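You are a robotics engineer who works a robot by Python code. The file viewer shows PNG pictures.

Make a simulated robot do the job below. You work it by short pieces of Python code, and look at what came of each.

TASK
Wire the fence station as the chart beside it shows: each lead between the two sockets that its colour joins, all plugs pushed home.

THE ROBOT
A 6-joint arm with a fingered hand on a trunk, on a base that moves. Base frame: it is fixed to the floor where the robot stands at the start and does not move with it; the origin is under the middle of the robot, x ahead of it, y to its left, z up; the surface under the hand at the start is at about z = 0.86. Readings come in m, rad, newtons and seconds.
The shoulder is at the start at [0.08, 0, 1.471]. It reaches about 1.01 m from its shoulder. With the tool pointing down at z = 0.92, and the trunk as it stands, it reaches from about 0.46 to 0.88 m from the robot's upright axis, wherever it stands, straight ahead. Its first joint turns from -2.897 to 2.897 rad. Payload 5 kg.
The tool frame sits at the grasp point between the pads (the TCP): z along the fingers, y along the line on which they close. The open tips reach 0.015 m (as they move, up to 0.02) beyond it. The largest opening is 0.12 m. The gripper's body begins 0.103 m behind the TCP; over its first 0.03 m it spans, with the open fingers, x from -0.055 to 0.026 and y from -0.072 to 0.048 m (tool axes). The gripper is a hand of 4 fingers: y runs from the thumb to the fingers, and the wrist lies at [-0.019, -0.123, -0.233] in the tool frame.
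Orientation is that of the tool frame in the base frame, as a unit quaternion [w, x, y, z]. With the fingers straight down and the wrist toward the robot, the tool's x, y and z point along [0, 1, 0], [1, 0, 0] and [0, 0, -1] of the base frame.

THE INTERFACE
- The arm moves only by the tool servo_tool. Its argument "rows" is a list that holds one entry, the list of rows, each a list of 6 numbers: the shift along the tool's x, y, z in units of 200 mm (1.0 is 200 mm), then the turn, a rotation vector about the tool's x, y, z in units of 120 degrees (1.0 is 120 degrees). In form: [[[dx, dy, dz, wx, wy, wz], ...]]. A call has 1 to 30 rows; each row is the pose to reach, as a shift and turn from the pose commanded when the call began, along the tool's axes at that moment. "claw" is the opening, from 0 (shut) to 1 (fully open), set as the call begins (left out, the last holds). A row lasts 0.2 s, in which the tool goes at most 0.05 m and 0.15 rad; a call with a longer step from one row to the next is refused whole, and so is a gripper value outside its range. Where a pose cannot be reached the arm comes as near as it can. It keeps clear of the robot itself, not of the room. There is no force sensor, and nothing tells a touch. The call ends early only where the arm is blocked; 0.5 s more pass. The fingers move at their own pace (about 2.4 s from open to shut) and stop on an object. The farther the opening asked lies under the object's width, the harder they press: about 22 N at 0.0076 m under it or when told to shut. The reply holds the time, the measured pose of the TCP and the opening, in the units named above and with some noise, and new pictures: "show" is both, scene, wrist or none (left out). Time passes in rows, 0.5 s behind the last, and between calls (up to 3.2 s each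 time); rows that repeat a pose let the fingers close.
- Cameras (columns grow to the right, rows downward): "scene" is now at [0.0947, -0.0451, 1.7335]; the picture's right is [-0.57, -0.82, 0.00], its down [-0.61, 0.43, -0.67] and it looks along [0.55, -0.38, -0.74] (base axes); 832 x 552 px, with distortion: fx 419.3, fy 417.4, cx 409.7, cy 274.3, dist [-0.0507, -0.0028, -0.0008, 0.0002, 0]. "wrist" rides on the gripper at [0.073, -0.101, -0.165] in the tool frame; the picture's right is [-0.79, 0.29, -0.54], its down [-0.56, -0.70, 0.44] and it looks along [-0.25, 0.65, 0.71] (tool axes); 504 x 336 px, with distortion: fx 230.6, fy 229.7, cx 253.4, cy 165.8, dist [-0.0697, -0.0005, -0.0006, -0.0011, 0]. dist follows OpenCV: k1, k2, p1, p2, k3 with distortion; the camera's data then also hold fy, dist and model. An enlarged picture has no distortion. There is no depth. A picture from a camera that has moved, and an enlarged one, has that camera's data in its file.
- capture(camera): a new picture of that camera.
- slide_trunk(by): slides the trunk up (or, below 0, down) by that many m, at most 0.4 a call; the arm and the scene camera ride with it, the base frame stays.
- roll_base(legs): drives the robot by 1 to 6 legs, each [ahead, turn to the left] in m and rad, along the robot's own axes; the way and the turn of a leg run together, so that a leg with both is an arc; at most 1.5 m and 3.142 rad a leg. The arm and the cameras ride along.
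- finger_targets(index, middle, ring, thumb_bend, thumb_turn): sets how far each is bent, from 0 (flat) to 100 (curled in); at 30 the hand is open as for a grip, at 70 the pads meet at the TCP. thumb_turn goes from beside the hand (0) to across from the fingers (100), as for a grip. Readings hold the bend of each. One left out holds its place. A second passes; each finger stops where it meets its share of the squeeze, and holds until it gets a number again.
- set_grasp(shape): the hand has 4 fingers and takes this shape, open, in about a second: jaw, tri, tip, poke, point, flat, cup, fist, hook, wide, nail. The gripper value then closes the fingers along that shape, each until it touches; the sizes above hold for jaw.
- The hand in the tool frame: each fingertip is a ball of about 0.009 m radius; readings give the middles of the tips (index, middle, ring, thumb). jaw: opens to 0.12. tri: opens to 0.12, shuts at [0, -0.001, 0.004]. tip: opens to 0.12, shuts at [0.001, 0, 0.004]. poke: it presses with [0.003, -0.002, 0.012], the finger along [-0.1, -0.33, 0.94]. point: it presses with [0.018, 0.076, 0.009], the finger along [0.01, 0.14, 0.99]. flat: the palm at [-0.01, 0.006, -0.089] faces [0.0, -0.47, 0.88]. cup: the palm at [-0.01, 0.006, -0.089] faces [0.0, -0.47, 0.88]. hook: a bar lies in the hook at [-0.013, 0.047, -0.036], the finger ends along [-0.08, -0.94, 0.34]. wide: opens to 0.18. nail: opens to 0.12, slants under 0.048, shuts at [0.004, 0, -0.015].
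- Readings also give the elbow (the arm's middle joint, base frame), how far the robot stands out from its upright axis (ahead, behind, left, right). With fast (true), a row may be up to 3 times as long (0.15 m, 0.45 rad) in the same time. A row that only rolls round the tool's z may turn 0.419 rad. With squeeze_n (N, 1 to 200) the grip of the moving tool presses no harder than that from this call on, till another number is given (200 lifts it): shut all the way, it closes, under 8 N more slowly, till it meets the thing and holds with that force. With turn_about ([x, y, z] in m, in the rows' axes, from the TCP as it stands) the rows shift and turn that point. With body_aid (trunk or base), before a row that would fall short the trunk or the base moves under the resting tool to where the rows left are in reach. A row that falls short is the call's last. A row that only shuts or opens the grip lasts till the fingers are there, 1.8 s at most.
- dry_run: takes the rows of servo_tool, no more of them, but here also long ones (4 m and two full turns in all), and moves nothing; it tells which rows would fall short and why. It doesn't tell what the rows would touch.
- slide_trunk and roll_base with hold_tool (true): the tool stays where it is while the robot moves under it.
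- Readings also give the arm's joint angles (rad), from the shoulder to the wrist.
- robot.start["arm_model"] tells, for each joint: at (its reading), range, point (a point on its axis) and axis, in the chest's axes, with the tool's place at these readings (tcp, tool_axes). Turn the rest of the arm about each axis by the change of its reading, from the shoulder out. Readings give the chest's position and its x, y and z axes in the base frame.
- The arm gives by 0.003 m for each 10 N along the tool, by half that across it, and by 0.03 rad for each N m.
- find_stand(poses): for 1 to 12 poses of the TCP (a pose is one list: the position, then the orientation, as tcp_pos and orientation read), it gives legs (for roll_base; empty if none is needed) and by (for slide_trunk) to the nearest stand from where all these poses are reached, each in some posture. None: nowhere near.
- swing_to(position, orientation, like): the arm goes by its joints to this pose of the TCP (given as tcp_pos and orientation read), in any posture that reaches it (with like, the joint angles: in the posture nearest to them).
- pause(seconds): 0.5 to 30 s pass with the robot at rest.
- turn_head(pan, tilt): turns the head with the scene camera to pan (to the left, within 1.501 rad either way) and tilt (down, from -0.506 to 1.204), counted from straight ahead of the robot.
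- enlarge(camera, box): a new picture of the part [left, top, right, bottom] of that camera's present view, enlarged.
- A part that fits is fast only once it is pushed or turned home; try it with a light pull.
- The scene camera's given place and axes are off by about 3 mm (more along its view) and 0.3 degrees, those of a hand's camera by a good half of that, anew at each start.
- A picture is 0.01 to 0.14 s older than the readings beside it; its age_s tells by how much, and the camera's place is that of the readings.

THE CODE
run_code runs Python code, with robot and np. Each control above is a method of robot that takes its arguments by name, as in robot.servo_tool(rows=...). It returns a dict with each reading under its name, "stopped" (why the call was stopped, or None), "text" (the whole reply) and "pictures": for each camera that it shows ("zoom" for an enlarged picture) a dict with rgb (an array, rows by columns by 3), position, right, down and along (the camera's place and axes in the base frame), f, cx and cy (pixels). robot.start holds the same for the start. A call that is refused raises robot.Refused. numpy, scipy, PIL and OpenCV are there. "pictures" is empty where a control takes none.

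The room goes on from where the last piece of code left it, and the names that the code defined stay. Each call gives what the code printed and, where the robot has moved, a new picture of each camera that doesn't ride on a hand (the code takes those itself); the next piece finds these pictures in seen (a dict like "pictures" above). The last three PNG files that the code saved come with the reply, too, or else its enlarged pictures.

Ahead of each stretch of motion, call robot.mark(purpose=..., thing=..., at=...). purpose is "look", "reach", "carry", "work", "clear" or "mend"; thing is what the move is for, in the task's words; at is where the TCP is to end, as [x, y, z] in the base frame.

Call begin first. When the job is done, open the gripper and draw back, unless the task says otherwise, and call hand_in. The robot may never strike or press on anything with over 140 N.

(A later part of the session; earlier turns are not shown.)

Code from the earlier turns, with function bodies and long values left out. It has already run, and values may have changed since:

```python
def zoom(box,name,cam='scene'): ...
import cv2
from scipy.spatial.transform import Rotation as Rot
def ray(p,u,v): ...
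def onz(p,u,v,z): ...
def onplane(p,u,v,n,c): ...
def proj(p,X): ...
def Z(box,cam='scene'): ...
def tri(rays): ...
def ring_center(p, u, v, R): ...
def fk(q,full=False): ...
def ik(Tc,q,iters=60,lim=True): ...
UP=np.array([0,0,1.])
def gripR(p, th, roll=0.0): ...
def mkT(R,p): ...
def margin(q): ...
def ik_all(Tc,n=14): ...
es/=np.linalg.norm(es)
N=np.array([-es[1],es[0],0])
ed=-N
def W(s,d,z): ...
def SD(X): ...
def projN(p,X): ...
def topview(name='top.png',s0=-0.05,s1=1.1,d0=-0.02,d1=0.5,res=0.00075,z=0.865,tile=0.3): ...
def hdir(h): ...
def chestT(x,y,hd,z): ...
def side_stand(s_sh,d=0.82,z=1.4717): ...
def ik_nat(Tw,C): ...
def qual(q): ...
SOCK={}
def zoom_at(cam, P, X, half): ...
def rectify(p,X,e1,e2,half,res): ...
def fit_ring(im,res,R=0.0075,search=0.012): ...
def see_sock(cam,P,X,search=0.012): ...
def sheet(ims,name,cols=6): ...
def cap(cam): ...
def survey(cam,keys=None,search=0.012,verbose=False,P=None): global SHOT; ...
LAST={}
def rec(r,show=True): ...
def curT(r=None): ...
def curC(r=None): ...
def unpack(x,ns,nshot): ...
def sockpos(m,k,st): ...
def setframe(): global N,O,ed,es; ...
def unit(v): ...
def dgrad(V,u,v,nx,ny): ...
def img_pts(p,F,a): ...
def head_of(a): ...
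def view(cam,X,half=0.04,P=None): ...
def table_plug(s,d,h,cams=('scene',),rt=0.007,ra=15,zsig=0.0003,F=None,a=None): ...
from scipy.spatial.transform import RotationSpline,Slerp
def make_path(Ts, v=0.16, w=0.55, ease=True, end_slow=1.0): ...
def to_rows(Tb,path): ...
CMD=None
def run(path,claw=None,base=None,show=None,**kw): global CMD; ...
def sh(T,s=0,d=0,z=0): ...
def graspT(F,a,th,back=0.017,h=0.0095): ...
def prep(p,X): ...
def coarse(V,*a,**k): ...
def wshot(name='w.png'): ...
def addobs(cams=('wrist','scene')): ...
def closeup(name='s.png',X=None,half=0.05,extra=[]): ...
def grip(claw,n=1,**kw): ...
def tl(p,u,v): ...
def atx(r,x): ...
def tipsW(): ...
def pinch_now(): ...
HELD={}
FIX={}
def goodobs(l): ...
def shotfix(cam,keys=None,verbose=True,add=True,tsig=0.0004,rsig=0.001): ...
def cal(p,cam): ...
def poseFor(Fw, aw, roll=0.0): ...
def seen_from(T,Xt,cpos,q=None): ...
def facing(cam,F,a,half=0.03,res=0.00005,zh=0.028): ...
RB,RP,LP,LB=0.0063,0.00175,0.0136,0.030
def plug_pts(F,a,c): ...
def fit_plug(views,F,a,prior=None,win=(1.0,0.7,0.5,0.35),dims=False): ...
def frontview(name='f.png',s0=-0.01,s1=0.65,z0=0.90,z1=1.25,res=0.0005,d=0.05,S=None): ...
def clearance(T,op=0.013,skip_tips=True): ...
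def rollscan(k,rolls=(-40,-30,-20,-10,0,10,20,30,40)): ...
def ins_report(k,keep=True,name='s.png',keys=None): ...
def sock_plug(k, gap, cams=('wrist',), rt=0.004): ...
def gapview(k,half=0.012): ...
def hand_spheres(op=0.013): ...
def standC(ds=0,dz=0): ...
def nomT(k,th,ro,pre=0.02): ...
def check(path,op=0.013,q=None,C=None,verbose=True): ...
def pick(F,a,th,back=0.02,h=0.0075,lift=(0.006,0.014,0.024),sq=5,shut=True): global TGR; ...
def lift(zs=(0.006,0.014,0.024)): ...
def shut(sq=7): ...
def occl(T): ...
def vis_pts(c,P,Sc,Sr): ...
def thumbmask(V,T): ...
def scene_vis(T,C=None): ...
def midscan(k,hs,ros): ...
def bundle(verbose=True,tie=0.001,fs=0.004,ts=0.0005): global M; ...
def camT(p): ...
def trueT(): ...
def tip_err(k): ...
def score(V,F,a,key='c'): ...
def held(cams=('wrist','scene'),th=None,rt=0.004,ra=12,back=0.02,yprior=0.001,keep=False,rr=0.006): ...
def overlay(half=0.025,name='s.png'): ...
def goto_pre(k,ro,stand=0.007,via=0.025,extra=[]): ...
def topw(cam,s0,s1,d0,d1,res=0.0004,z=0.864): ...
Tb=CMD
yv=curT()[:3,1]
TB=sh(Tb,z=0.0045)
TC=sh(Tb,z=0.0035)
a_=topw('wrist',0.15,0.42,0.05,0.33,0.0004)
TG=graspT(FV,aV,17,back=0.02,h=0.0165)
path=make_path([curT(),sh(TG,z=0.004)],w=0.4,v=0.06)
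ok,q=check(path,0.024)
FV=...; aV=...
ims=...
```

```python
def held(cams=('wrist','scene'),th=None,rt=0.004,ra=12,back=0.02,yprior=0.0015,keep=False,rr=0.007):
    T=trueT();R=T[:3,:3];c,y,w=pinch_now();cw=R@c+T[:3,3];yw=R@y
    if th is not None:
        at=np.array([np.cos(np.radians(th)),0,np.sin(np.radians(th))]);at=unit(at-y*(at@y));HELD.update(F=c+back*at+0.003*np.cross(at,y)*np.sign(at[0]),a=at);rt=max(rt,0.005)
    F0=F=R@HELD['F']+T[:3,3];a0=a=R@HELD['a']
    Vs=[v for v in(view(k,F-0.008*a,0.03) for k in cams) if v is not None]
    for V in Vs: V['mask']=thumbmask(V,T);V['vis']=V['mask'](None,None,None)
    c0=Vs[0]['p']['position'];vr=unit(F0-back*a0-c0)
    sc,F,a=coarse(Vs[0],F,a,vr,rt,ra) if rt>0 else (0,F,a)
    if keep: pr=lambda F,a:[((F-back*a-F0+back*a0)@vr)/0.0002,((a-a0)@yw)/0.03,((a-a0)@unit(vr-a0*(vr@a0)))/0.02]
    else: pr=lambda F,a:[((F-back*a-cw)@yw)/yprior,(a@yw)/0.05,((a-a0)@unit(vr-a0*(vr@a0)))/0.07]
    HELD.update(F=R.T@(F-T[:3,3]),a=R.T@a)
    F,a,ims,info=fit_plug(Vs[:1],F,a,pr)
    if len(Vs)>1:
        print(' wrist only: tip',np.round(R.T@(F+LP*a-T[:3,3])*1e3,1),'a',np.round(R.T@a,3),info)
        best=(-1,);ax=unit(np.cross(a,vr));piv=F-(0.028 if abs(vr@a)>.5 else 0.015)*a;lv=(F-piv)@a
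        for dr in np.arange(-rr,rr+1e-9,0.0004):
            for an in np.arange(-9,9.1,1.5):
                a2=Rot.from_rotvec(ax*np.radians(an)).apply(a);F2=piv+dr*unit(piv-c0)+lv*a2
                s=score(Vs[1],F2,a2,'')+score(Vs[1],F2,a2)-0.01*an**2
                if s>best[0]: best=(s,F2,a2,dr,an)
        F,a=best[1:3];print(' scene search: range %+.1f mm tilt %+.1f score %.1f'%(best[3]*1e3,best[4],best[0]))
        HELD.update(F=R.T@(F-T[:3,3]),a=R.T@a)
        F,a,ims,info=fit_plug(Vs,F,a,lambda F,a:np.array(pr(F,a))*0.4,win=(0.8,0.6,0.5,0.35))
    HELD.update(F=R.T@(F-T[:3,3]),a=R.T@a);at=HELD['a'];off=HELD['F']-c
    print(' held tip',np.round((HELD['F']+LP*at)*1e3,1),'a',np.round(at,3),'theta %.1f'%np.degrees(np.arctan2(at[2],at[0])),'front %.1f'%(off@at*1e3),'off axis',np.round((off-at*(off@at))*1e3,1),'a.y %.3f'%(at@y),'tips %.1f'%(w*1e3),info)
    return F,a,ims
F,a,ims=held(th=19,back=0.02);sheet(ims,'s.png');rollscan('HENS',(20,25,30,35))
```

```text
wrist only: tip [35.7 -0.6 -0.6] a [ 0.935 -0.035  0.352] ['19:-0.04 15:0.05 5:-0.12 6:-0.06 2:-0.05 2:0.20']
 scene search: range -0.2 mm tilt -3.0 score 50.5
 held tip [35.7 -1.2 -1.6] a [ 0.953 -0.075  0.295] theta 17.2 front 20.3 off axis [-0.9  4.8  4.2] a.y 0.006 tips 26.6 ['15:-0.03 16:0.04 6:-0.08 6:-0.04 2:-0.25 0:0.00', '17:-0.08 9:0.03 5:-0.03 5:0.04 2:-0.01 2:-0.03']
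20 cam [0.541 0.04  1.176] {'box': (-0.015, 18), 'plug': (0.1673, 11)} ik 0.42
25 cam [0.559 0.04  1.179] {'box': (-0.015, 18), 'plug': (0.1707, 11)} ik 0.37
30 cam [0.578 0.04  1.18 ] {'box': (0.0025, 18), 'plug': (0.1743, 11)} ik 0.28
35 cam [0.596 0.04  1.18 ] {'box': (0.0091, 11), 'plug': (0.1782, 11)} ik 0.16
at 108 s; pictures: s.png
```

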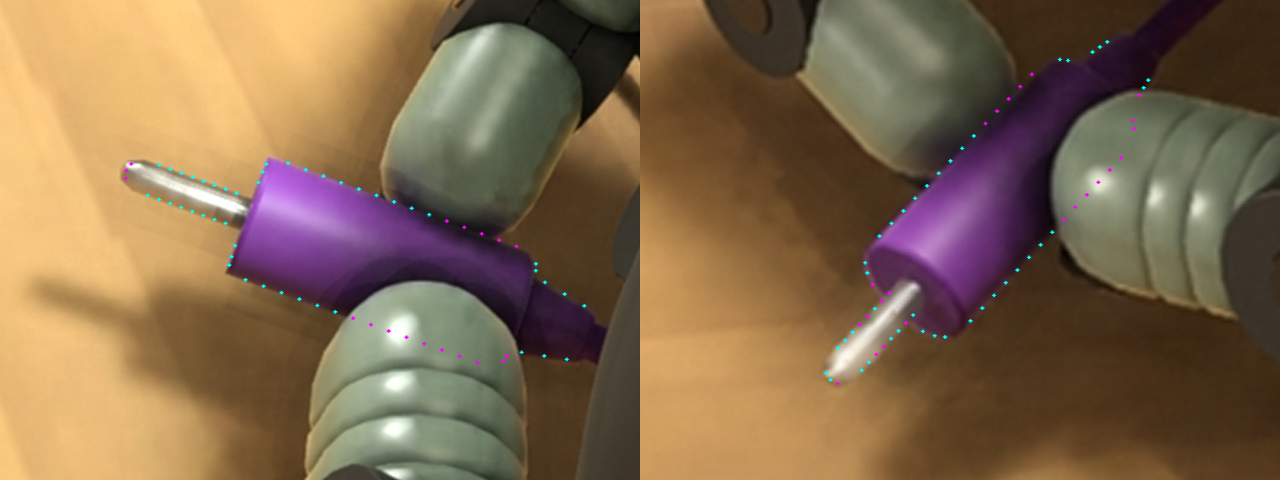

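```python
print(M['wrist']*1e3,FIX,(trueT()[:3,3]-curT()[:3,3])*1e3)
P=cap('wrist');print(np.linalg.inv(curT())@camT(P))
overlay();wshot()
```

```text
[-0.7883  1.6382 -0.8272 -0.8719 -1.4917 -1.0009] {'scene': (108.0, array([-0.    ,  0.0001, -0.    ,  0.    ,  0.    , -0.    ])), 'wrist': (108.0, array([0.0001, 0.0002, 0.0005, 0.0007, 0.0003, 0.0004]))} [ 0.6759 -0.4887 -0.2728]
[[-0.7888 -0.5609 -0.2512  0.073 ]
 [ 0.2892 -0.6995  0.6535 -0.0983]
 [-0.5422  0.4428  0.7141 -0.1646]
 [ 0.      0.      0.      1.    ]]
at 108 s; pictures: s.png, w.png
```

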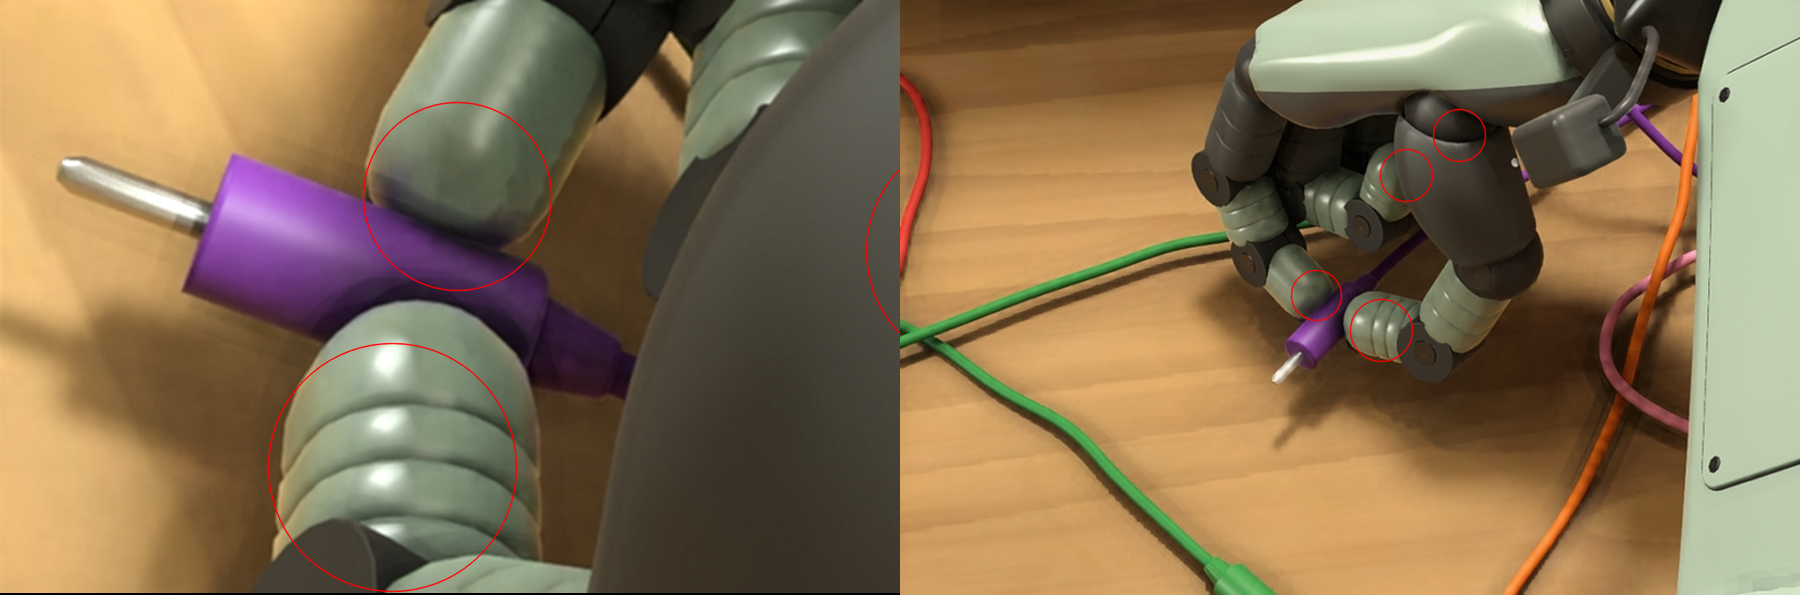

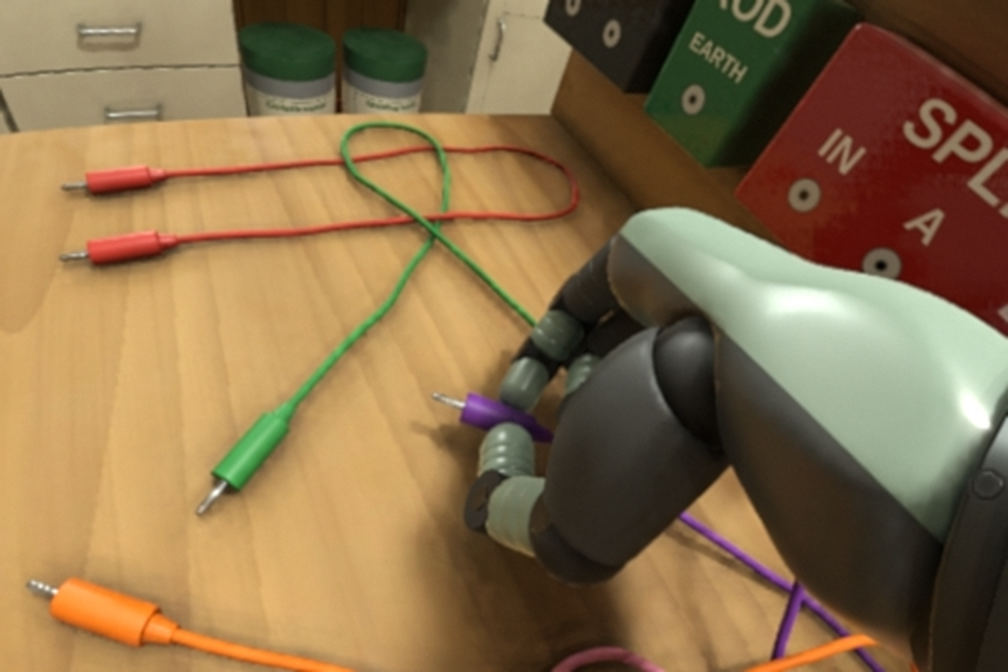

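```python
MOUNT=np.linalg.inv(curT())@camT(cap('wrist'));MOUNT[:3,:3]=Rot.from_matrix(MOUNT[:3,:3]).as_matrix();MOUNT[:3,3]=[0.0727,-0.0984,-0.165]
def trueT():
    P=cap('wrist');Cm=mkT(Rot.from_rotvec(M['wrist'][:3]).as_matrix(),M['wrist'][3:])
    return camT(cal(P,'wrist'))@np.linalg.inv(MOUNT@Cm)
YOFF=np.array([0,0.003,0])
def pinch_now():
    t=np.array(LAST['fingertips']);return (t[0]+t[3])/2+YOFF,unit(t[0]-t[3]),np.linalg.norm(t[0]-t[3])
PINCH=np.array([0.0034,0.001,-0.0164])
Tm=poseFor(SOCK['HENS']-0.066*N+0.012*es-0.012*UP,hdir(48),15)
path=make_path([curT(),poseFor(W(.33,.235,.925),hdir(112),3),poseFor(W(.47,.20,.945),hdir(75),8),Tm],v=0.15);ok,q=check(path,0.008)
if ok: r=run(path)
shotfix('scene');shotfix('wrist',tsig=0.001)
F,a,ims=held(back=0.02);wshot();sheet(ims,'s.png');rollscan('HENS',(27,30,33,36))
```

```text
rows 18 ik err 0.0001 margin 0.35 elbow 1.09 step 0.12 forearm 0.121 q [-1.12  0.86  1.09  0.07 -1.49  0.5 ] {'table': (0.0286, 2, 0), 'board': (0.0787, 3, 17), 'box': (0.0472, 3, 16), 'plug': (0.0474, 14, 0)}
t 112.1 stop None tcp [0.6071 0.1314 0.9464] open 0.0048 q [-1.126, 0.86, 0.0, 1.08, 0.079, -1.489, 0.492]
  off cmd (s,d,z mm) [-0.6 -1.3 -0.6] rot mrad [ 4.9 -0.4 -9.7] tips [0.0052, 0.0098, -0.0131] [0.0028, -0.0162, -0.0172] bend [75.0, 100.0, 100.0, 48.0, 100.0]
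 fix scene ['OUT', 'SUN', 'R+', 'R-', 'LOAD', 'B+', 'B-', 'ROD', 'IN', 'A', 'C', '12V', 'EARTH', 'FENCE', 'MARES', 'PONY', 'HENS'] [ 0.02  0.1  -0.07 -0.06  0.05 -0.05] rms 0.05
 fix wrist ['MARES', 'PONY', 'HENS'] [ 0.28  0.06 -0.65  0.13  0.07 -1.14] rms 0.06
 wrist only: tip [37.3 -1.  -4.5] a [ 0.99  -0.051  0.135] ['19:-0.05 16:0.05 4:0.06 6:0.02 2:0.06 3:-0.06']
 scene search: range -1.0 mm tilt -1.5 score 53.4
 held tip [37.7 -1.9 -6.1] a [ 0.991 -0.056  0.125] theta 7.2 front 21.0 off axis [-0.6  0.2  4.8] a.y 0.054 tips 26.4 ['17:-0.08 16:0.03 4:0.03 6:-0.05 2:-0.10 3:-0.19', '1:0.24 16:0.16 5:0.07 6:0.06 2:-0.11 3:0.03']
27 cam [0.566 0.013 1.174] {'box': (-0.0086, 18), 'plug': (0.1744, 11)} ik -1.00
30 cam [0.577 0.013 1.175] {'box': (0.0021, 18), 'plug': (0.1767, 11)} ik -1.00
33 cam [0.588 0.013 1.175] {'box': (0.0084, 11), 'plug': (0.179, 11)} ik -1.00
36 cam [0.598 0.013 1.174] {'box': (0.0084, 11), 'plug': (0.1814, 11)} ik -1.00
at 112 s; pictures: scene, w.png, s.png
```

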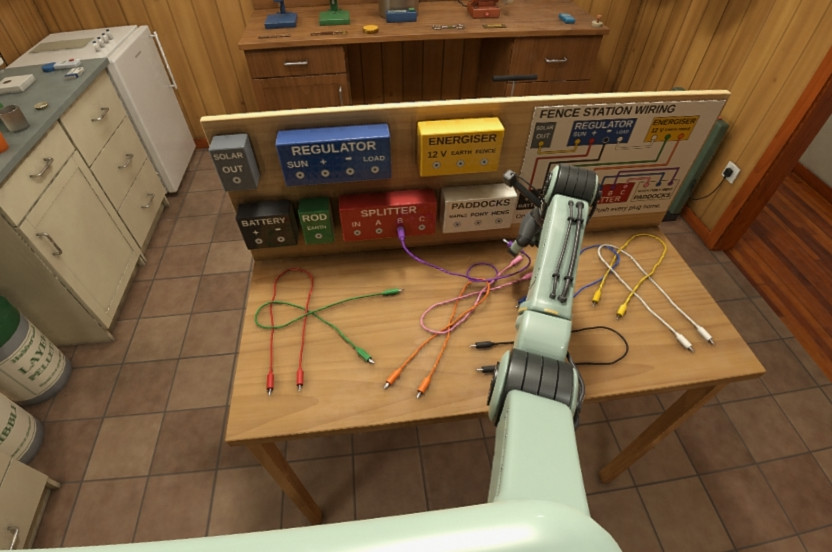

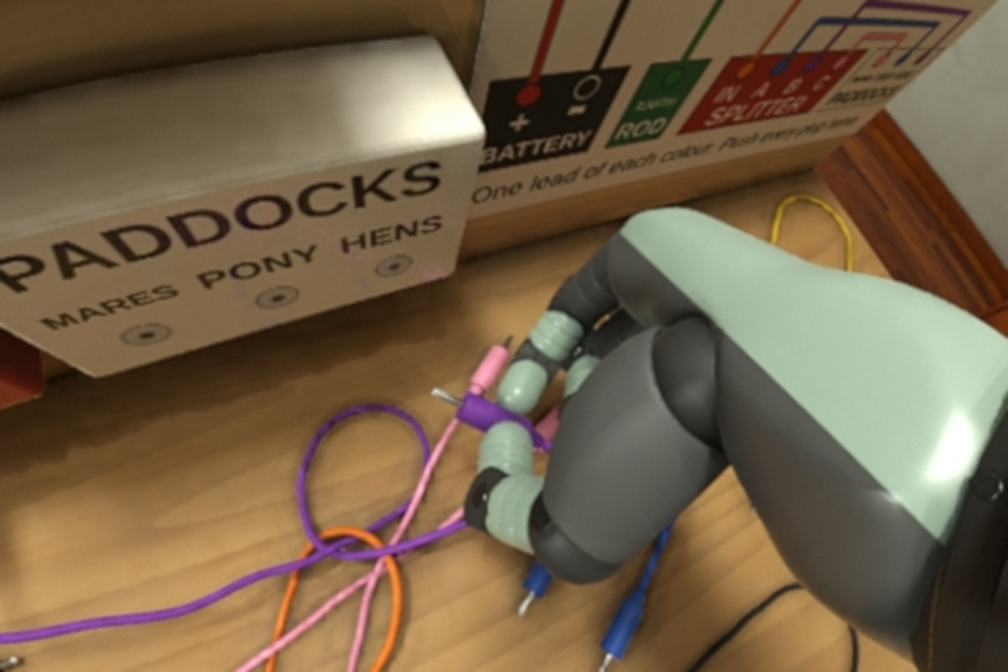

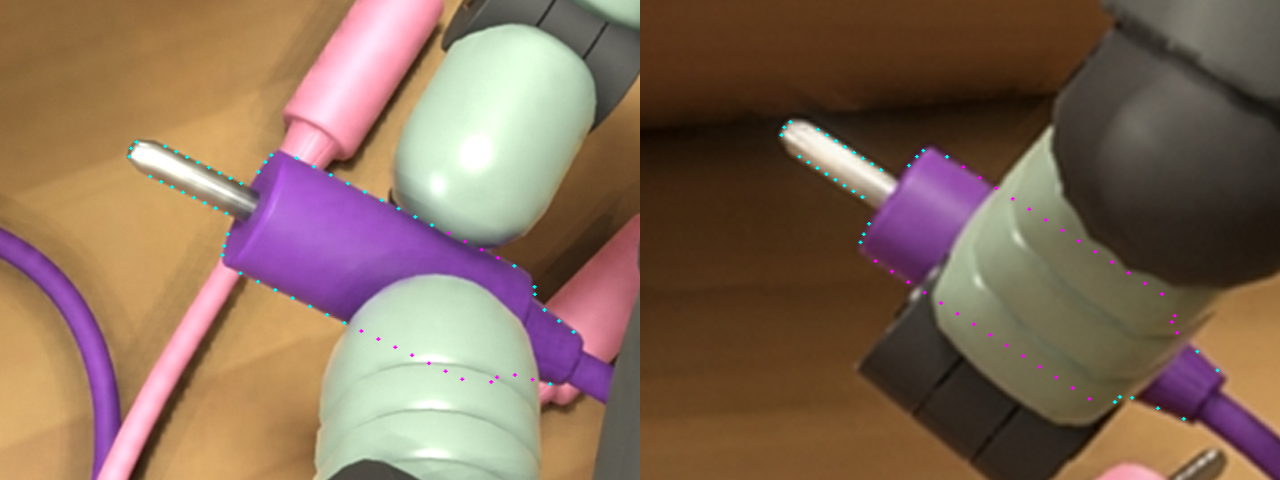

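```python
def handR(thh,ro):
    at=HELD['a'];th=np.degrees(np.arctan2(at[2],at[0]));a2=Rot.from_rotvec([0,-np.radians(thh-th),0]).apply(at)
    old=HELD['a'];HELD['a']=a2;R=poseFor(np.zeros(3),N,ro)[:3,:3];HELD['a']=old;return R
def tipT(R,tip): return mkT(R,tip-R@(HELD['F']+LP*HELD['a']))
def front(): return float((HELD['F']-pinch_now()[0])@HELD['a'])
def homeT(k,R,gap=0.):
    fr=front();return mkT(R,SOCK[k]-(fr+gap)*N-R@(HELD['F']-fr*HELD['a']))
def planscan(k,thh,rolls):
    for ro in rolls:
        R=handR(thh,ro);T=homeT(k,R,0.006);c=clearance(T,0.022);T0_=tipT(R,SOCK[k]-0.005*N)
        print(thh,ro,'cam',np.round(SD(T[:3,:3]@[.077,-.111,-.176]+T[:3,3]),3),{x:c[x] for x in c if x in('box','plug','board')},'ik %.2f %.2f'%(qual(ik_nat(T,curC())),qual(ik_nat(T0_,curC()))))
planscan('HENS',20,(25,30,35));planscan('HENS',23,(25,30,35))
def goto_pre(k,thh,ro,stand=0.005,via=0.025,extra=[]):
    global RH
    RH=handR(thh,ro);T1=tipT(RH,SOCK[k]-via*N);T2=tipT(RH,SOCK[k]-stand*N)
    T=trueT();path=make_path([T]+extra+[T1,T2],end_slow=1.5,v=0.12,w=0.5);ok,q=check(path,0.008)
    if ok: r=run(path,base=T)
    return ok
def goodobs(l): return [o for o in l if o['err']<0.00014 and abs(o['r']-0.0077)<0.0005 and o['ql']>0.5]
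robot.mark(purpose='carry',thing='far plug of the purple lead, to HENS',at=tipT(handR(22,31),SOCK['HENS']-0.005*N)[:3,3].tolist())
if goto_pre('HENS',22,31):
    l=shotfix('wrist',tsig=0.001);F,a,ims=held(('wrist',),rt=0.003,ra=9,keep=True);e=tip_err('HENS');closeup(X=SOCK['HENS']-0.012*N,half=0.025,extra=ims)
```

```text
20 25 cam [0.56  0.058 1.181] {'board': (0.0393, 18), 'box': (-0.0067, 18), 'plug': (0.1723, 11)} ik 0.48 0.44
20 30 cam [0.579 0.058 1.182] {'board': (0.0393, 18), 'box': (0.0056, 18), 'plug': (0.1759, 11)} ik 0.48 0.44
20 35 cam [0.597 0.058 1.182] {'board': (0.0393, 18), 'box': (0.0179, 11), 'plug': (0.1798, 11)} ik 0.41 0.44
23 25 cam [0.56  0.068 1.181] {'board': (0.0488, 18), 'box': (0.0028, 18), 'plug': (0.172, 11)} ik 0.49 0.46
23 30 cam [0.579 0.068 1.183] {'board': (0.0488, 18), 'box': (0.0107, 18), 'plug': (0.1756, 11)} ik 0.48 0.45
23 35 cam [0.597 0.068 1.182] {'board': (0.0488, 18), 'box': (0.0187, 11), 'plug': (0.1795, 11)} ik 0.48 0.45
rows 14 ik err 0.0000 margin 0.36 elbow 0.92 step 0.10 forearm 0.181 q [-1.22  0.95  0.92 -0.05 -1.56  1.47] {'table': (0.0862, 2, 10), 'board': (0.0571, 18, 13), 'box': (0.0166, 18, 13), 'plug': (0.1763, 11, 13)}
t 115.5 stop None tcp [0.5773 0.0874 0.9522] open 0.0047 q [-1.216, 0.956, 0.0, 0.909, -0.051, -1.557, 1.471]
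  off cmd (s,d,z mm) [ 3.6 -0.4 -1.1] rot mrad [-4.   4.1 -0.5] tips [0.0052, 0.0098, -0.0131] [0.0034, -0.0162, -0.0163] bend [75.0, 97.0, 99.0, 48.0, 100.0]
 fix wrist [] [0. 0. 0. 0. 0. 0.] rms 0.00
 held tip [36.4 -4.8 -3.2] a [ 0.972 -0.12   0.203] theta 11.8 front 20.5 off axis [-1.  -0.5  4.5] a.y -0.027 tips 26.3 ['17:-0.10 16:-0.08 3:0.07 6:-0.04 0:0.00 2:0.14']
 tip - socket (s,d,z) mm [-4.87  2.46  0.14] axis: right 2.1 up 10.7 deg
at 116 s; pictures: scene, s.png
```

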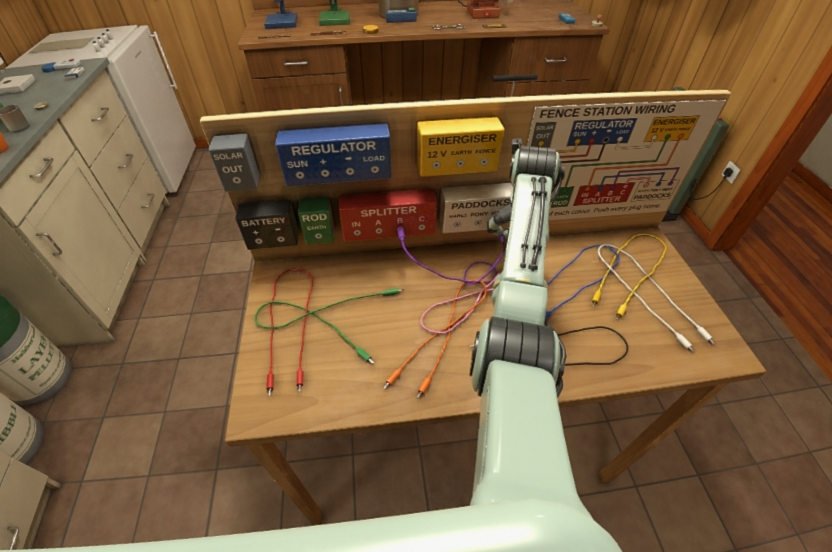

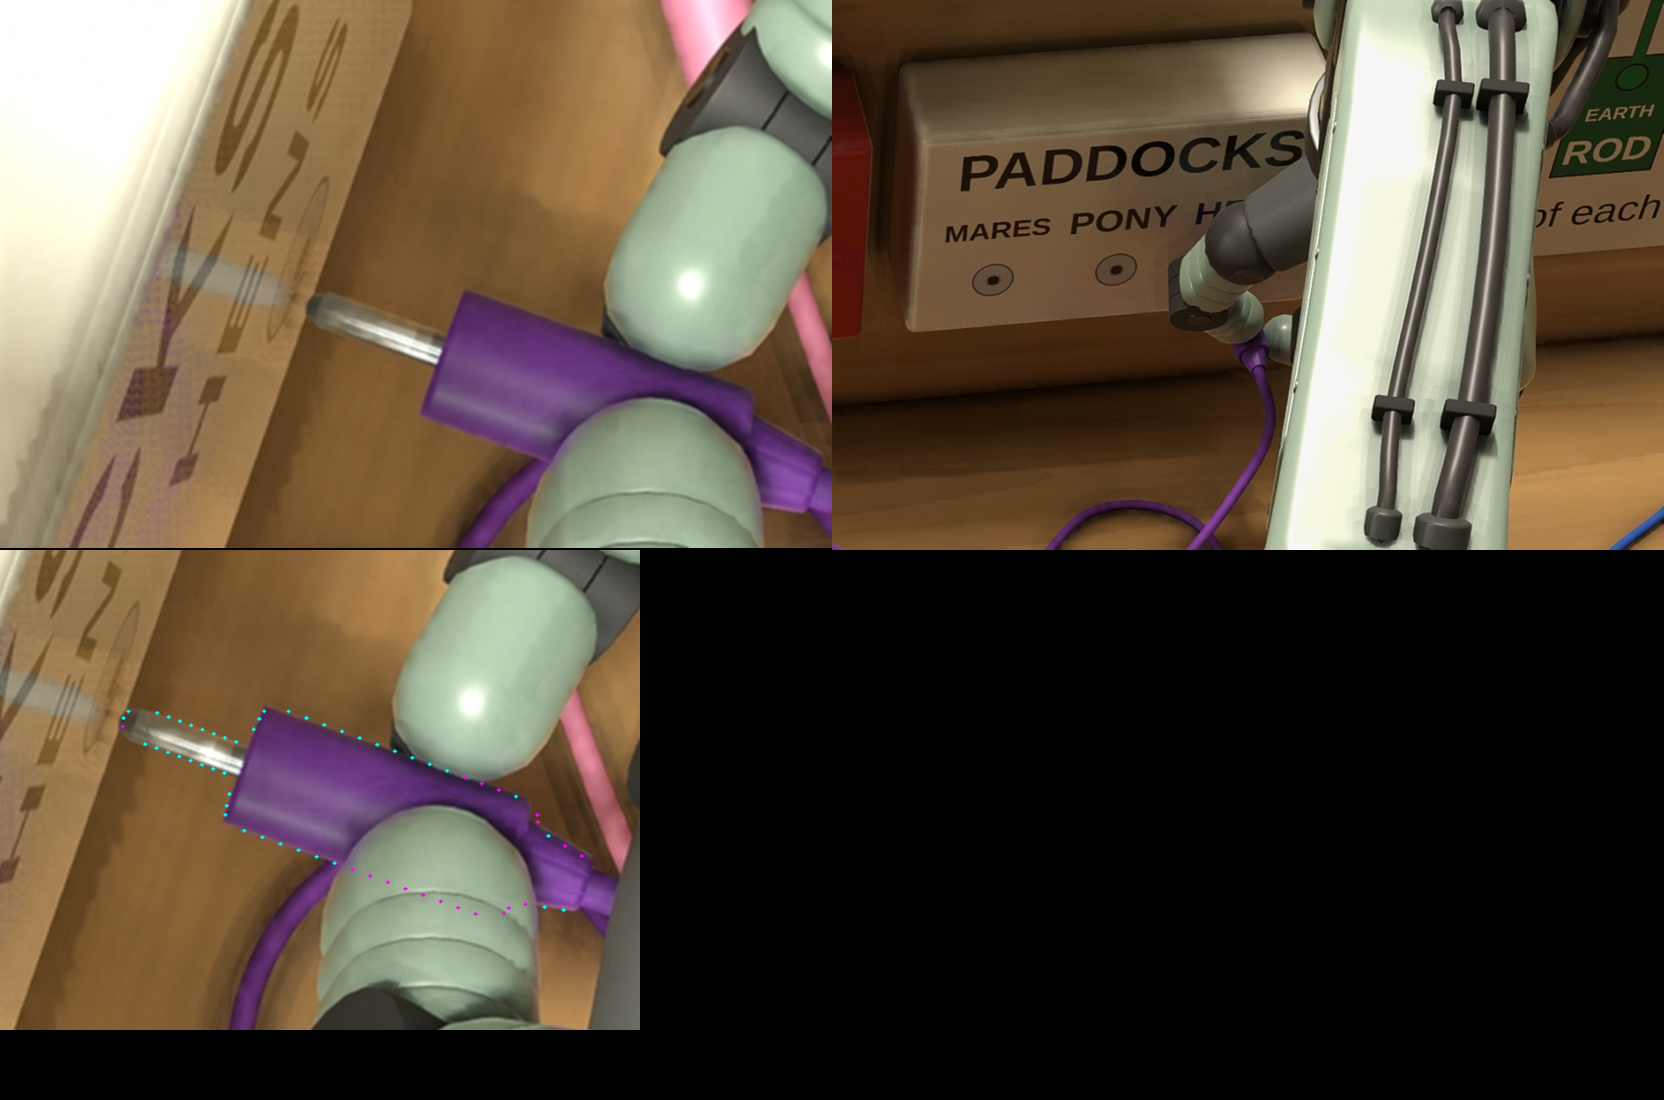

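```python
l=survey('wrist',['HENS','PONY','MARES'],search=0.012,verbose=True)
shotfix('scene',add=False)
H0=dict(HELD);fr=front();pv=HELD['F']-fr*HELD['a'];a2=Rot.from_rotvec([0,-np.radians(9),0]).apply(HELD['a']);HELD.update(a=a2,F=pv+fr*a2)
F,a,ims=held(('wrist','scene'),rt=0.003,ra=9,rr=0.003);e=tip_err('HENS');sheet(ims+[o['im'] for o in l],'s.png',2)
```

```text
wrist HENS [0.5768 0.05   0.9781] r 7.76 err 0.530 q 0.38 False
wrist PONY [0.532  0.05   0.9626] r 8.37 err 0.244 q 0.60 False
wrist MARES [0.4822 0.05   0.9624] r 8.18 err 0.313 q 0.65 False
 fix scene ['OUT', 'SUN', 'R+', 'R-', 'LOAD', 'B+', 'B-', 'ROD', 'IN', 'A', 'C', '12V', 'EARTH', 'FENCE', 'MARES', 'PONY'] [0.02 0.   0.03 0.04 0.08 0.09] rms 0.04
 wrist only: tip [35.2 -1.6  2.6] a [ 0.945 -0.052  0.324] ['18:-0.00 16:-0.03 1:-0.02 6:-0.02 2:-0.04 3:0.04']
 scene search: range -1.8 mm tilt +3.0 score 20.5
 held tip [35.5 -2.3  1.3] a [ 0.929 -0.025  0.368] theta 21.6 front 21.3 off axis [-1.3 -1.2  3.2] a.y 0.084 tips 26.3 ['20:-0.07 16:-0.04 4:-0.03 1:0.21 0:0.00 3:0.09', '6:0.04 0:0.00 1:-0.02 1:0.02 0:0.00 0:0.00']
 tip - socket (s,d,z) mm [-4.99  1.72 -5.1 ] axis: right 1.9 up -0.4 deg
at 116 s; pictures: s.png
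```

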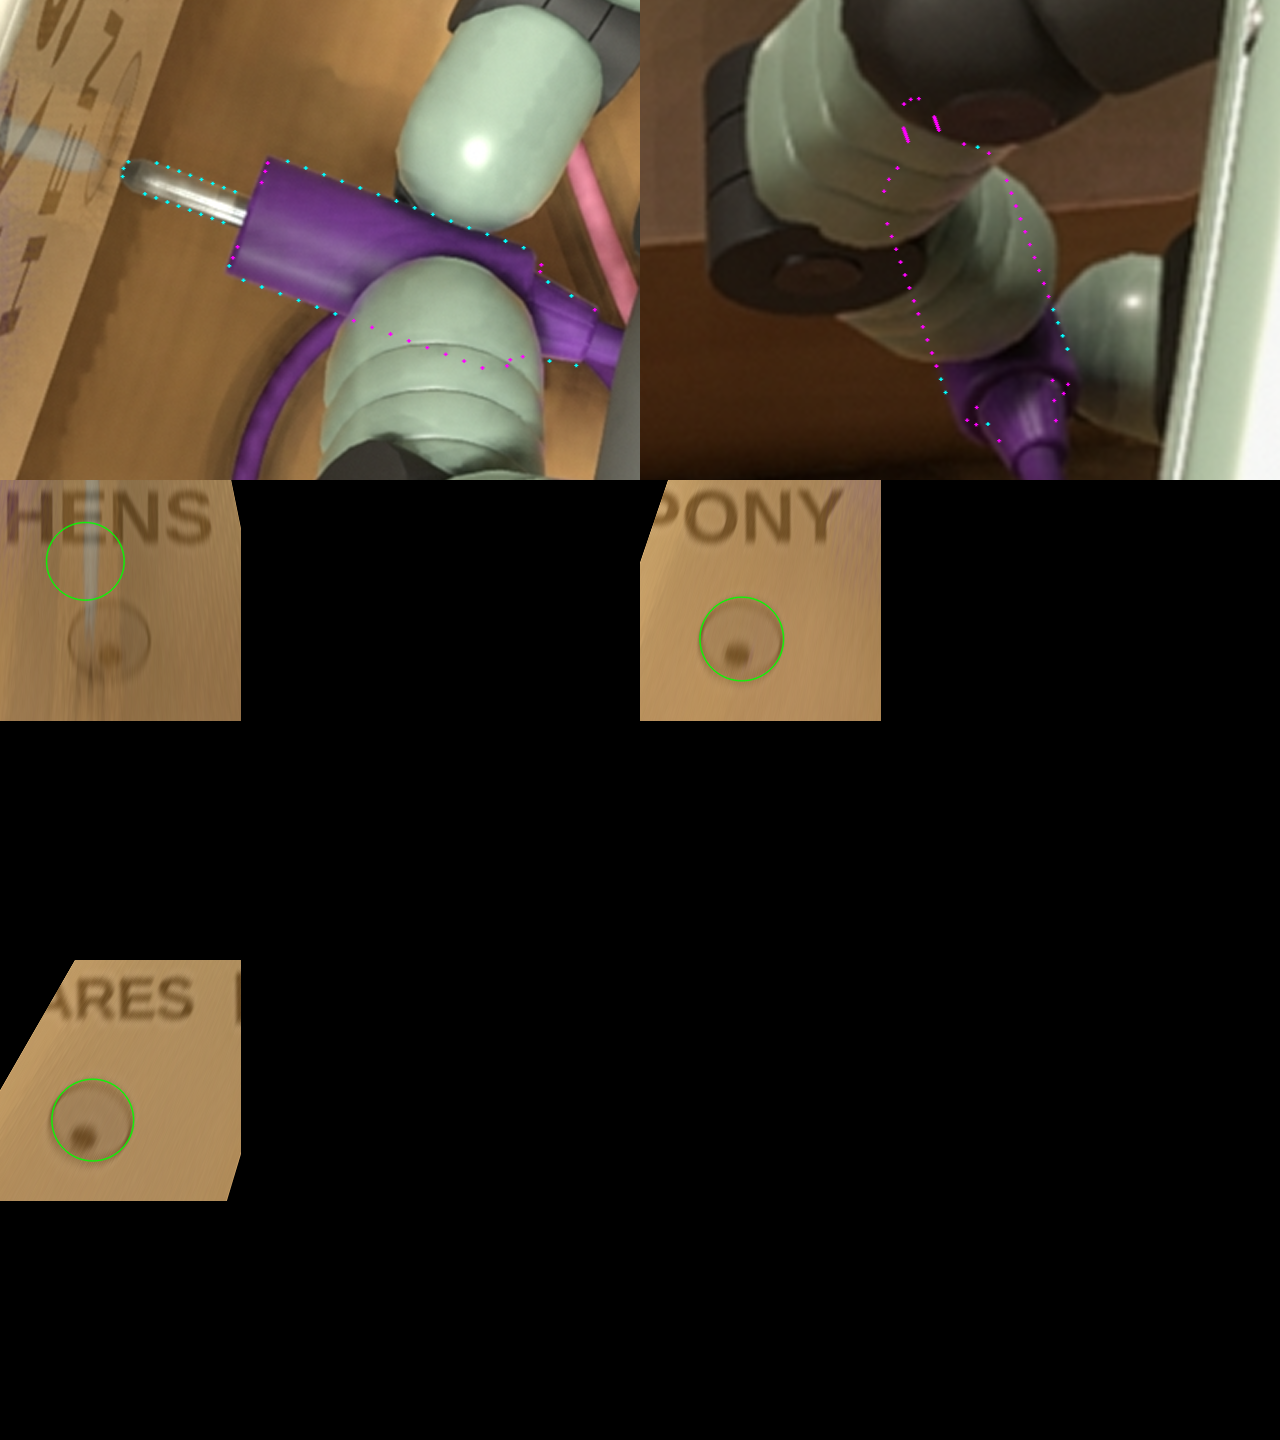

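```python
def faceview(k,dface=0.0,half=0.016):
    # the face about socket k as the wrist camera sees it, laid flat (10 px per mm), with mm ticks
    z=cal(zoom_at('wrist',cap('wrist'),SOCK[k],0.012),'wrist');X=SOCK[k]+dface*ed
    gs=np.arange(-0.012,0.012,0.0001);gz=np.arange(-0.035,0.035,0.0001);G=X+gs[None,:,None]*es-gz[:,None,None]*UP
    u,v,_=projN(z,G);im=cv2.remap(z['rgb'],u.astype(np.float32),v.astype(np.float32),cv2.INTER_CUBIC).astype(np.float32)
    lo,hi=np.percentile(im,1,axis=(0,1)),np.percentile(im,99.5,axis=(0,1));im=np.clip((im-lo)/(hi-lo)*255,0,255).astype(np.uint8).copy()
    for t in range(0,700,50): cv2.line(im,(0,t),(8,t),(0,255,255),1)
    for t in range(20,240,50): cv2.line(im,(t,0),(t,8),(0,255,255),1)
    return im,z
im,z=faceview('HENS',0.0013)
u,v,_=projN(z,SOCK['HENS']+0.001*ed);A=np.array([[5,0,350-5*u],[0,5,350-5*v]]);c=cv2.warpAffine(z['rgb'],A,(700,700),flags=cv2.INTER_CUBIC).astype(np.float32)
lo,hi=np.percentile(c,1,axis=(0,1)),np.percentile(c,99,axis=(0,1));c=np.clip((c-lo)/(hi-lo)*255,0,255).astype(np.uint8)
sheet([im,c],'s.png')
```

```text
at 116 s; pictures: s.png
```

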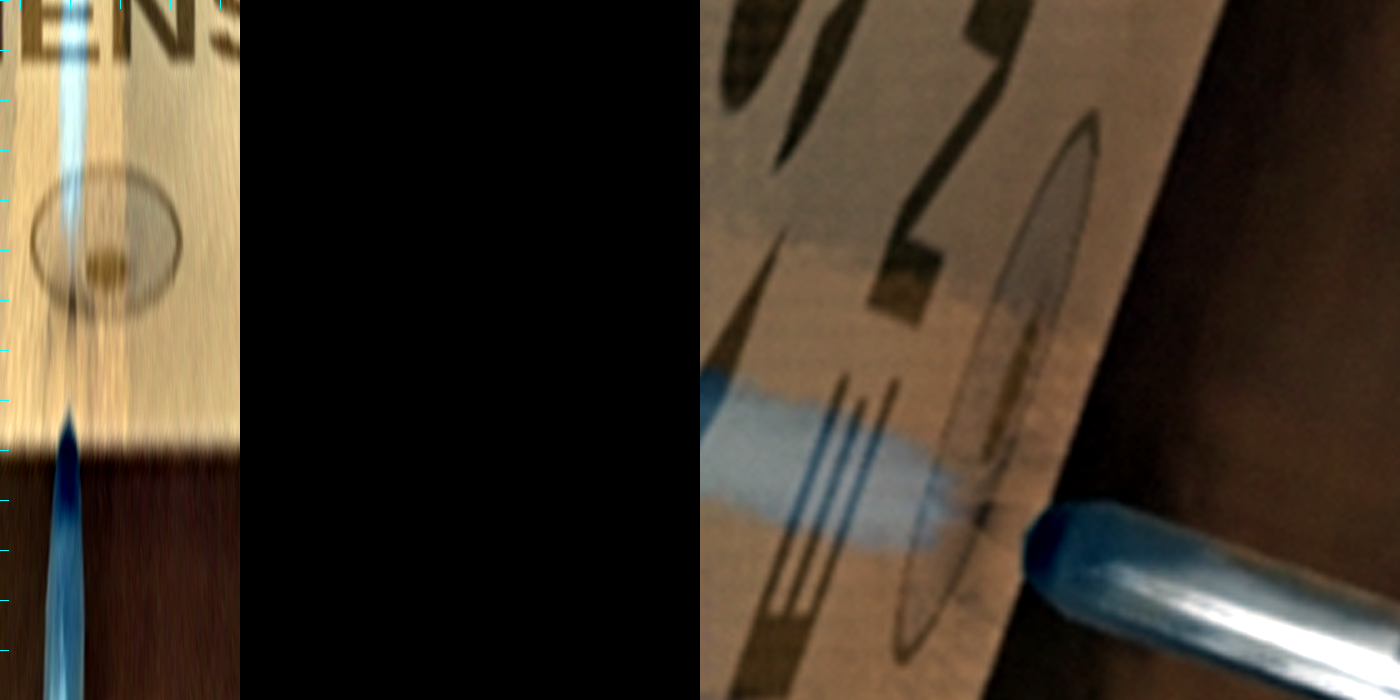

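```python
def tipview(k,sc=4):
    z=cal(zoom_at('wrist',cap('wrist'),SOCK[k],0.012),'wrist');v=unit(SOCK[k]-z['position']);n=unit(np.cross(N,v));n*=np.sign(n@es)
    gx=np.arange(-0.009,0.019,0.00004);gy=np.arange(-0.010,0.010,0.00004);G=SOCK[k]+gx[None,:,None]*ed-gy[:,None,None]*n
    u,vv,_=projN(z,G);c=cv2.remap(z['rgb'],u.astype(np.float32),vv.astype(np.float32),cv2.INTER_CUBIC).astype(np.float32)
    lo,hi=np.percentile(c,0.5),np.percentile(c,99.5);c=(np.clip((c-lo)/(hi-lo),0,1)**0.8*255).astype(np.uint8).copy()
    print(' tipview: 25 px/mm; graze %.1f deg; n'%np.degrees(np.arcsin(v@N)),np.round([n@es,n[2]],2),'ray',np.round([v@es,v[2]],2))
    return c
Tb=CMD
r=run([sh(Tb,d=.002),sh(Tb,d=.002,s=.0015,z=.004),sh(Tb,d=.0018,s=.0033,z=.0085),sh(Tb,d=.001,s=.0033,z=.0087)],base=CMD,claw=0,squeeze_n=10)
F,a,ims=held(('wrist',),rt=0.003,ra=9);e=tip_err('HENS');sheet([tipview('HENS')]+ims,'s.png')
```

```text
t 116.7 stop None tcp [0.5803 0.0884 0.9626] open 0.0044 q [-1.211, 0.963, 0.0, 0.923, -0.049, -1.576, 1.464]
  off cmd (s,d,z mm) [ 3.3 -0.3  0.6] rot mrad [-5.9  4.4 -0.9] tips [0.0052, 0.0098, -0.0131] [0.0034, -0.0162, -0.0163] bend [75.0, 99.0, 100.0, 48.0, 100.0]
 held tip [35.5 -1.2  2.7] a [ 0.942 -0.038  0.334] theta 19.5 front 21.6 off axis [-2.   0.4  5.6] a.y 0.068 tips 26.3 ['20:-0.02 15:0.00 3:0.17 6:-0.00 2:-0.03 3:0.00']
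 tip - socket (s,d,z) mm [0.42 2.61 1.42] axis: right 2.2 up 1.7 deg
 tipview: 25 px/mm; graze 7.1 deg; n [ 1.   -0.02] ray [-0.02 -0.99]
at 117 s; pictures: scene, s.png
```

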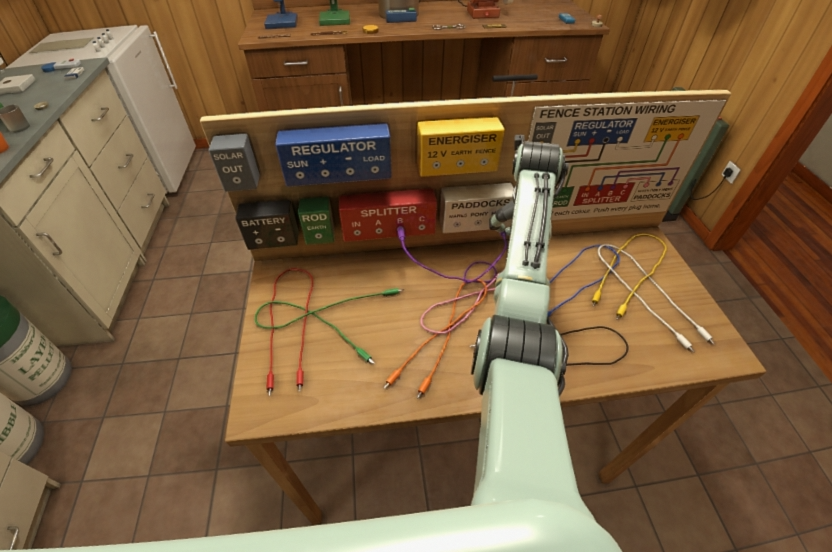

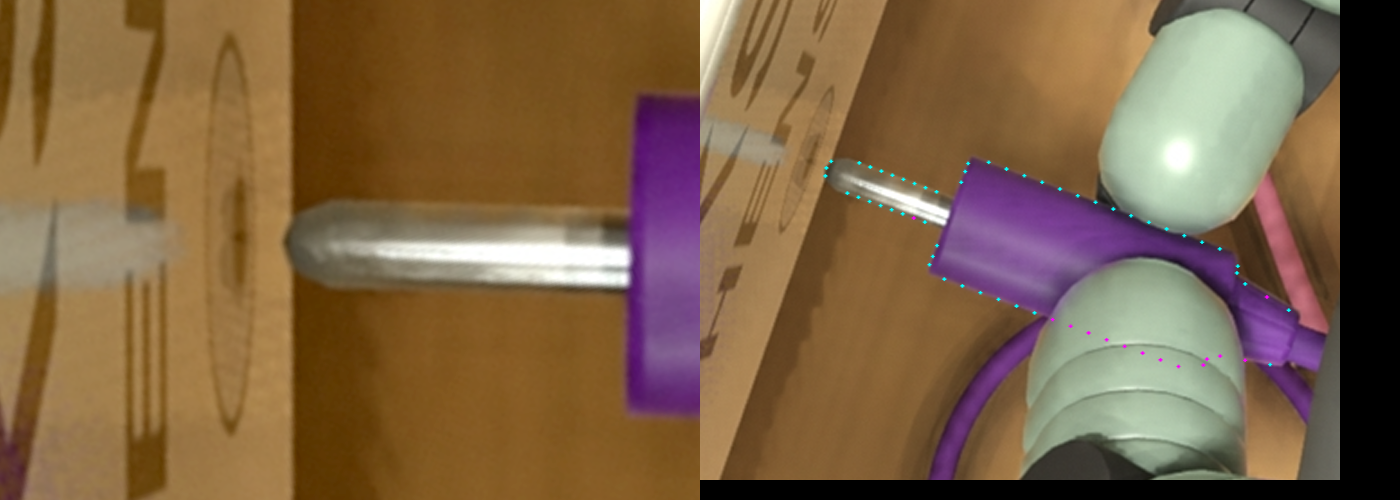

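```python
robot.mark(purpose='work',thing='purple plug into the HENS socket',at=sh(curT(),d=-0.016)[:3,3].tolist())
Tb=CMD
r=run([sh(Tb,s=.0004,z=.0002,d=-x) for x in(.0015,.0035,.006)],base=CMD)
F,a,ims=held(('wrist',),rt=0.003,ra=9);e=tip_err('HENS');sheet([tipview('HENS')]+ims,'s.png')
```

```text
t 117.6 stop None tcp [0.5812 0.0827 0.9634] open 0.0044 q [-1.215, 0.984, 0.0, 0.878, -0.049, -1.553, 1.468]
  off cmd (s,d,z mm) [ 3.8 -0.1  1.2] rot mrad [-4.   4.1 -0.5] tips [0.0052, 0.0098, -0.0131] [0.0034, -0.0162, -0.0163] bend [75.0, 99.0, 100.0, 48.0, 100.0]
 held tip [34.8 -1.   2.6] a [ 0.949 -0.049  0.312] theta 18.2 front 20.7 off axis [-2.1  0.9  6.6] a.y 0.054 tips 26.3 ['13:-0.01 12:0.13 5:0.17 6:-0.01 2:-0.03 0:0.00']
 tip - socket (s,d,z) mm [-0.05 -3.39  1.91] axis: right 2.4 up 3.2 deg
 tipview: 25 px/mm; graze 5.2 deg; n [ 1.   -0.01] ray [-0.01 -1.  ]
at 118 s; pictures: scene, s.png
```

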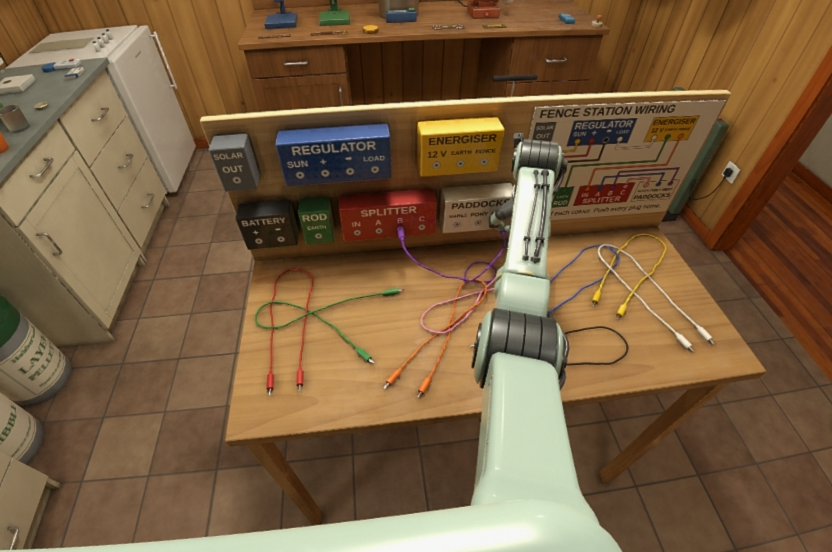

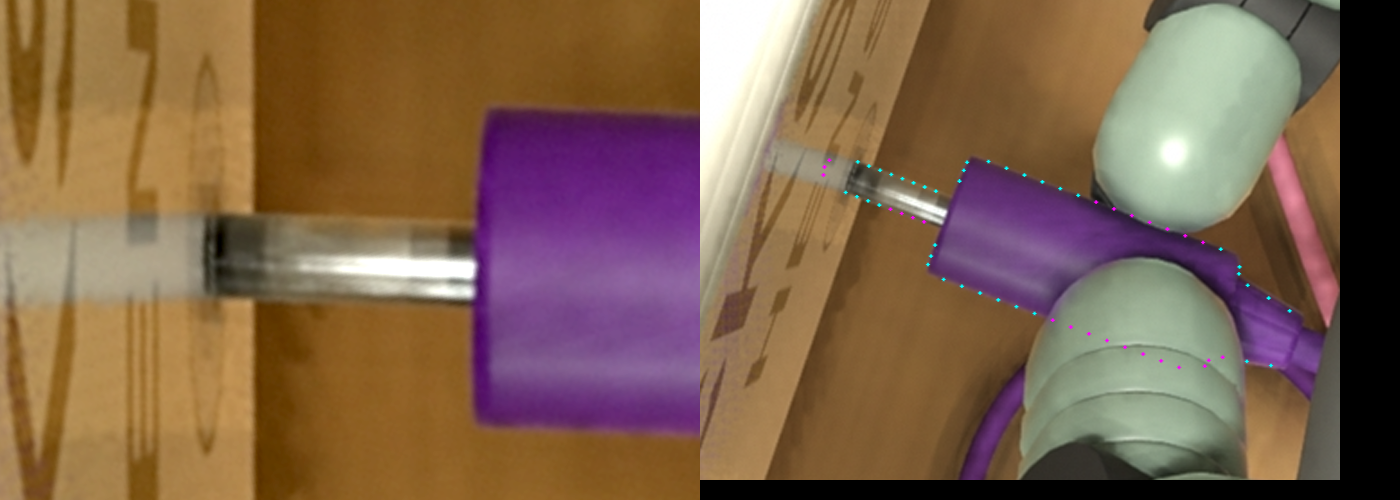

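```python
def regrip(k,gap,thh,ro,back=0.022,deep=0.001):
    r=grip(0.17,n=2)
    T=trueT();R=gripR(N,thh,ro);w=unit(R[:,2]-N*(R[:,2]@N))
    Tn=mkT(R,SOCK[k]-(gap+back)*N+deep*w-R@PINCH)
    c0=T[:3,:3]@PINCH+T[:3,3];c1=Tn[:3,:3]@PINCH+Tn[:3,3];ang=Rot.from_matrix(T[:3,:3].T@R).magnitude();n=max(2,int(np.ceil(ang/0.09)))
    sl=Slerp([0,1],Rot.from_matrix([T[:3,:3],R]));path=[]
    for t in np.linspace(0,1,n+1)[1:]:
        Rt=sl(t).as_matrix();path.append(mkT(Rt,c0+(c1-c0)*t-Rt@PINCH))
    ok,q=check(path+[sh(Tn,d=-gap-0.003)],0.02)
    r=run(path,base=T)
    T=trueT();print(' pinch - plug axis (s,d,z)',np.round((SD(T[:3,:3]@PINCH+T[:3,3])-SD(SOCK[k]))*1e3,1))
def push(dist,step=0.0025,hold=1):
    Tb=CMD;n=int(np.ceil(dist/step));return run([sh(Tb,d=-dist*i/n) for i in list(range(1,n+1))+[n]*hold],base=CMD)
r=push(0.0058,0.002,0);v0=tipview('HENS')
regrip('HENS',0.0056,26,31);v1=tipview('HENS')
r=grip(0.0,n=2,squeeze_n=200)
r=push(0.015);v2=tipview('HENS');sheet([v0,v1,v2],'s.png')
```

```text
t 118.7 stop None tcp [0.583  0.0753 0.9623] open 0.0043 q [-1.216, 1.007, 0.0, 0.829, -0.051, -1.527, 1.473]
  off cmd (s,d,z mm) [ 5.7 -1.6  0.1] rot mrad [-5.5  4.  -2.8] tips [0.0057, 0.0103, -0.0139] [0.0026, -0.0154, -0.0165] bend [75.0, 100.0, 100.0, 48.0, 100.0]
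 tipview: 25 px/mm; graze 3.8 deg; n [ 1.   -0.02] ray [-0.02 -1.  ]
t 120.2 stop None tcp [0.5815 0.0748 0.9627] open 0.0218 q [-1.216, 1.009, 0.0, 0.826, -0.051, -1.525, 1.473]
  tips [0.0046, 0.0197, -0.0151] [0.0022, -0.0201, -0.0161] bend [72.0, 93.0, 95.0, 48.0, 100.0]
rows 3 ik err 0.0000 margin 0.50 elbow 0.89 step 0.06 forearm 0.203 q [-1.22  0.95  0.89 -0.02 -1.46  1.47] {'table': (0.0854, 2, 1), 'board': (0.053, 18, 0), 'box': (0.0091, 0, 2), 'plug': (0.1722, 11, 1)}
t 121.0 stop None tcp [0.5753 0.0753 0.9562] open 0.0223 q [-1.211, 0.92, 0.0, 0.963, -0.01, -1.496, 1.47]
  off cmd (s,d,z mm) [1.2 1.8 0.2] rot mrad [ 2.5 -0.9  5. ] tips [0.0046, 0.0197, -0.0151] [0.0026, -0.0198, -0.0165] bend [72.0, 93.0, 95.0, 48.0, 100.0]
 pinch - plug axis (s,d,z) [-3.1 27.8  0.4]
 tipview: 25 px/mm; graze 8.6 deg; n [1.   0.01] ray [ 0.01 -0.99]
t 122.7 stop None tcp [0.5787 0.0777 0.9506] open 0.0063 q [-1.208, 0.922, 0.0, 0.951, -0.012, -1.499, 1.477]
  tips [0.0167, 0.0099, -0.0154] [0.0038, -0.0127, -0.0175] bend [74.0, 99.0, 100.0, 48.0, 100.0]
t 124.3 stop None tcp [0.5765 0.0646 0.9532] open 0.0054 q [-1.216, 0.96, 0.0, 0.874, -0.014, -1.445, 1.475]
  off cmd (s,d,z mm) [ 2.4  6.1 -2.8] rot mrad [1.3 3.1 3.6] tips [0.0051, 0.0091, -0.0161] [0.0042, -0.0128, -0.0176] bend [75.0, 100.0, 100.0, 48.0, 100.0]
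 tipview: 25 px/mm; graze 5.4 deg; n [ 1. -0.] ray [-0. -1.]
at 124 s; pictures: scene
```

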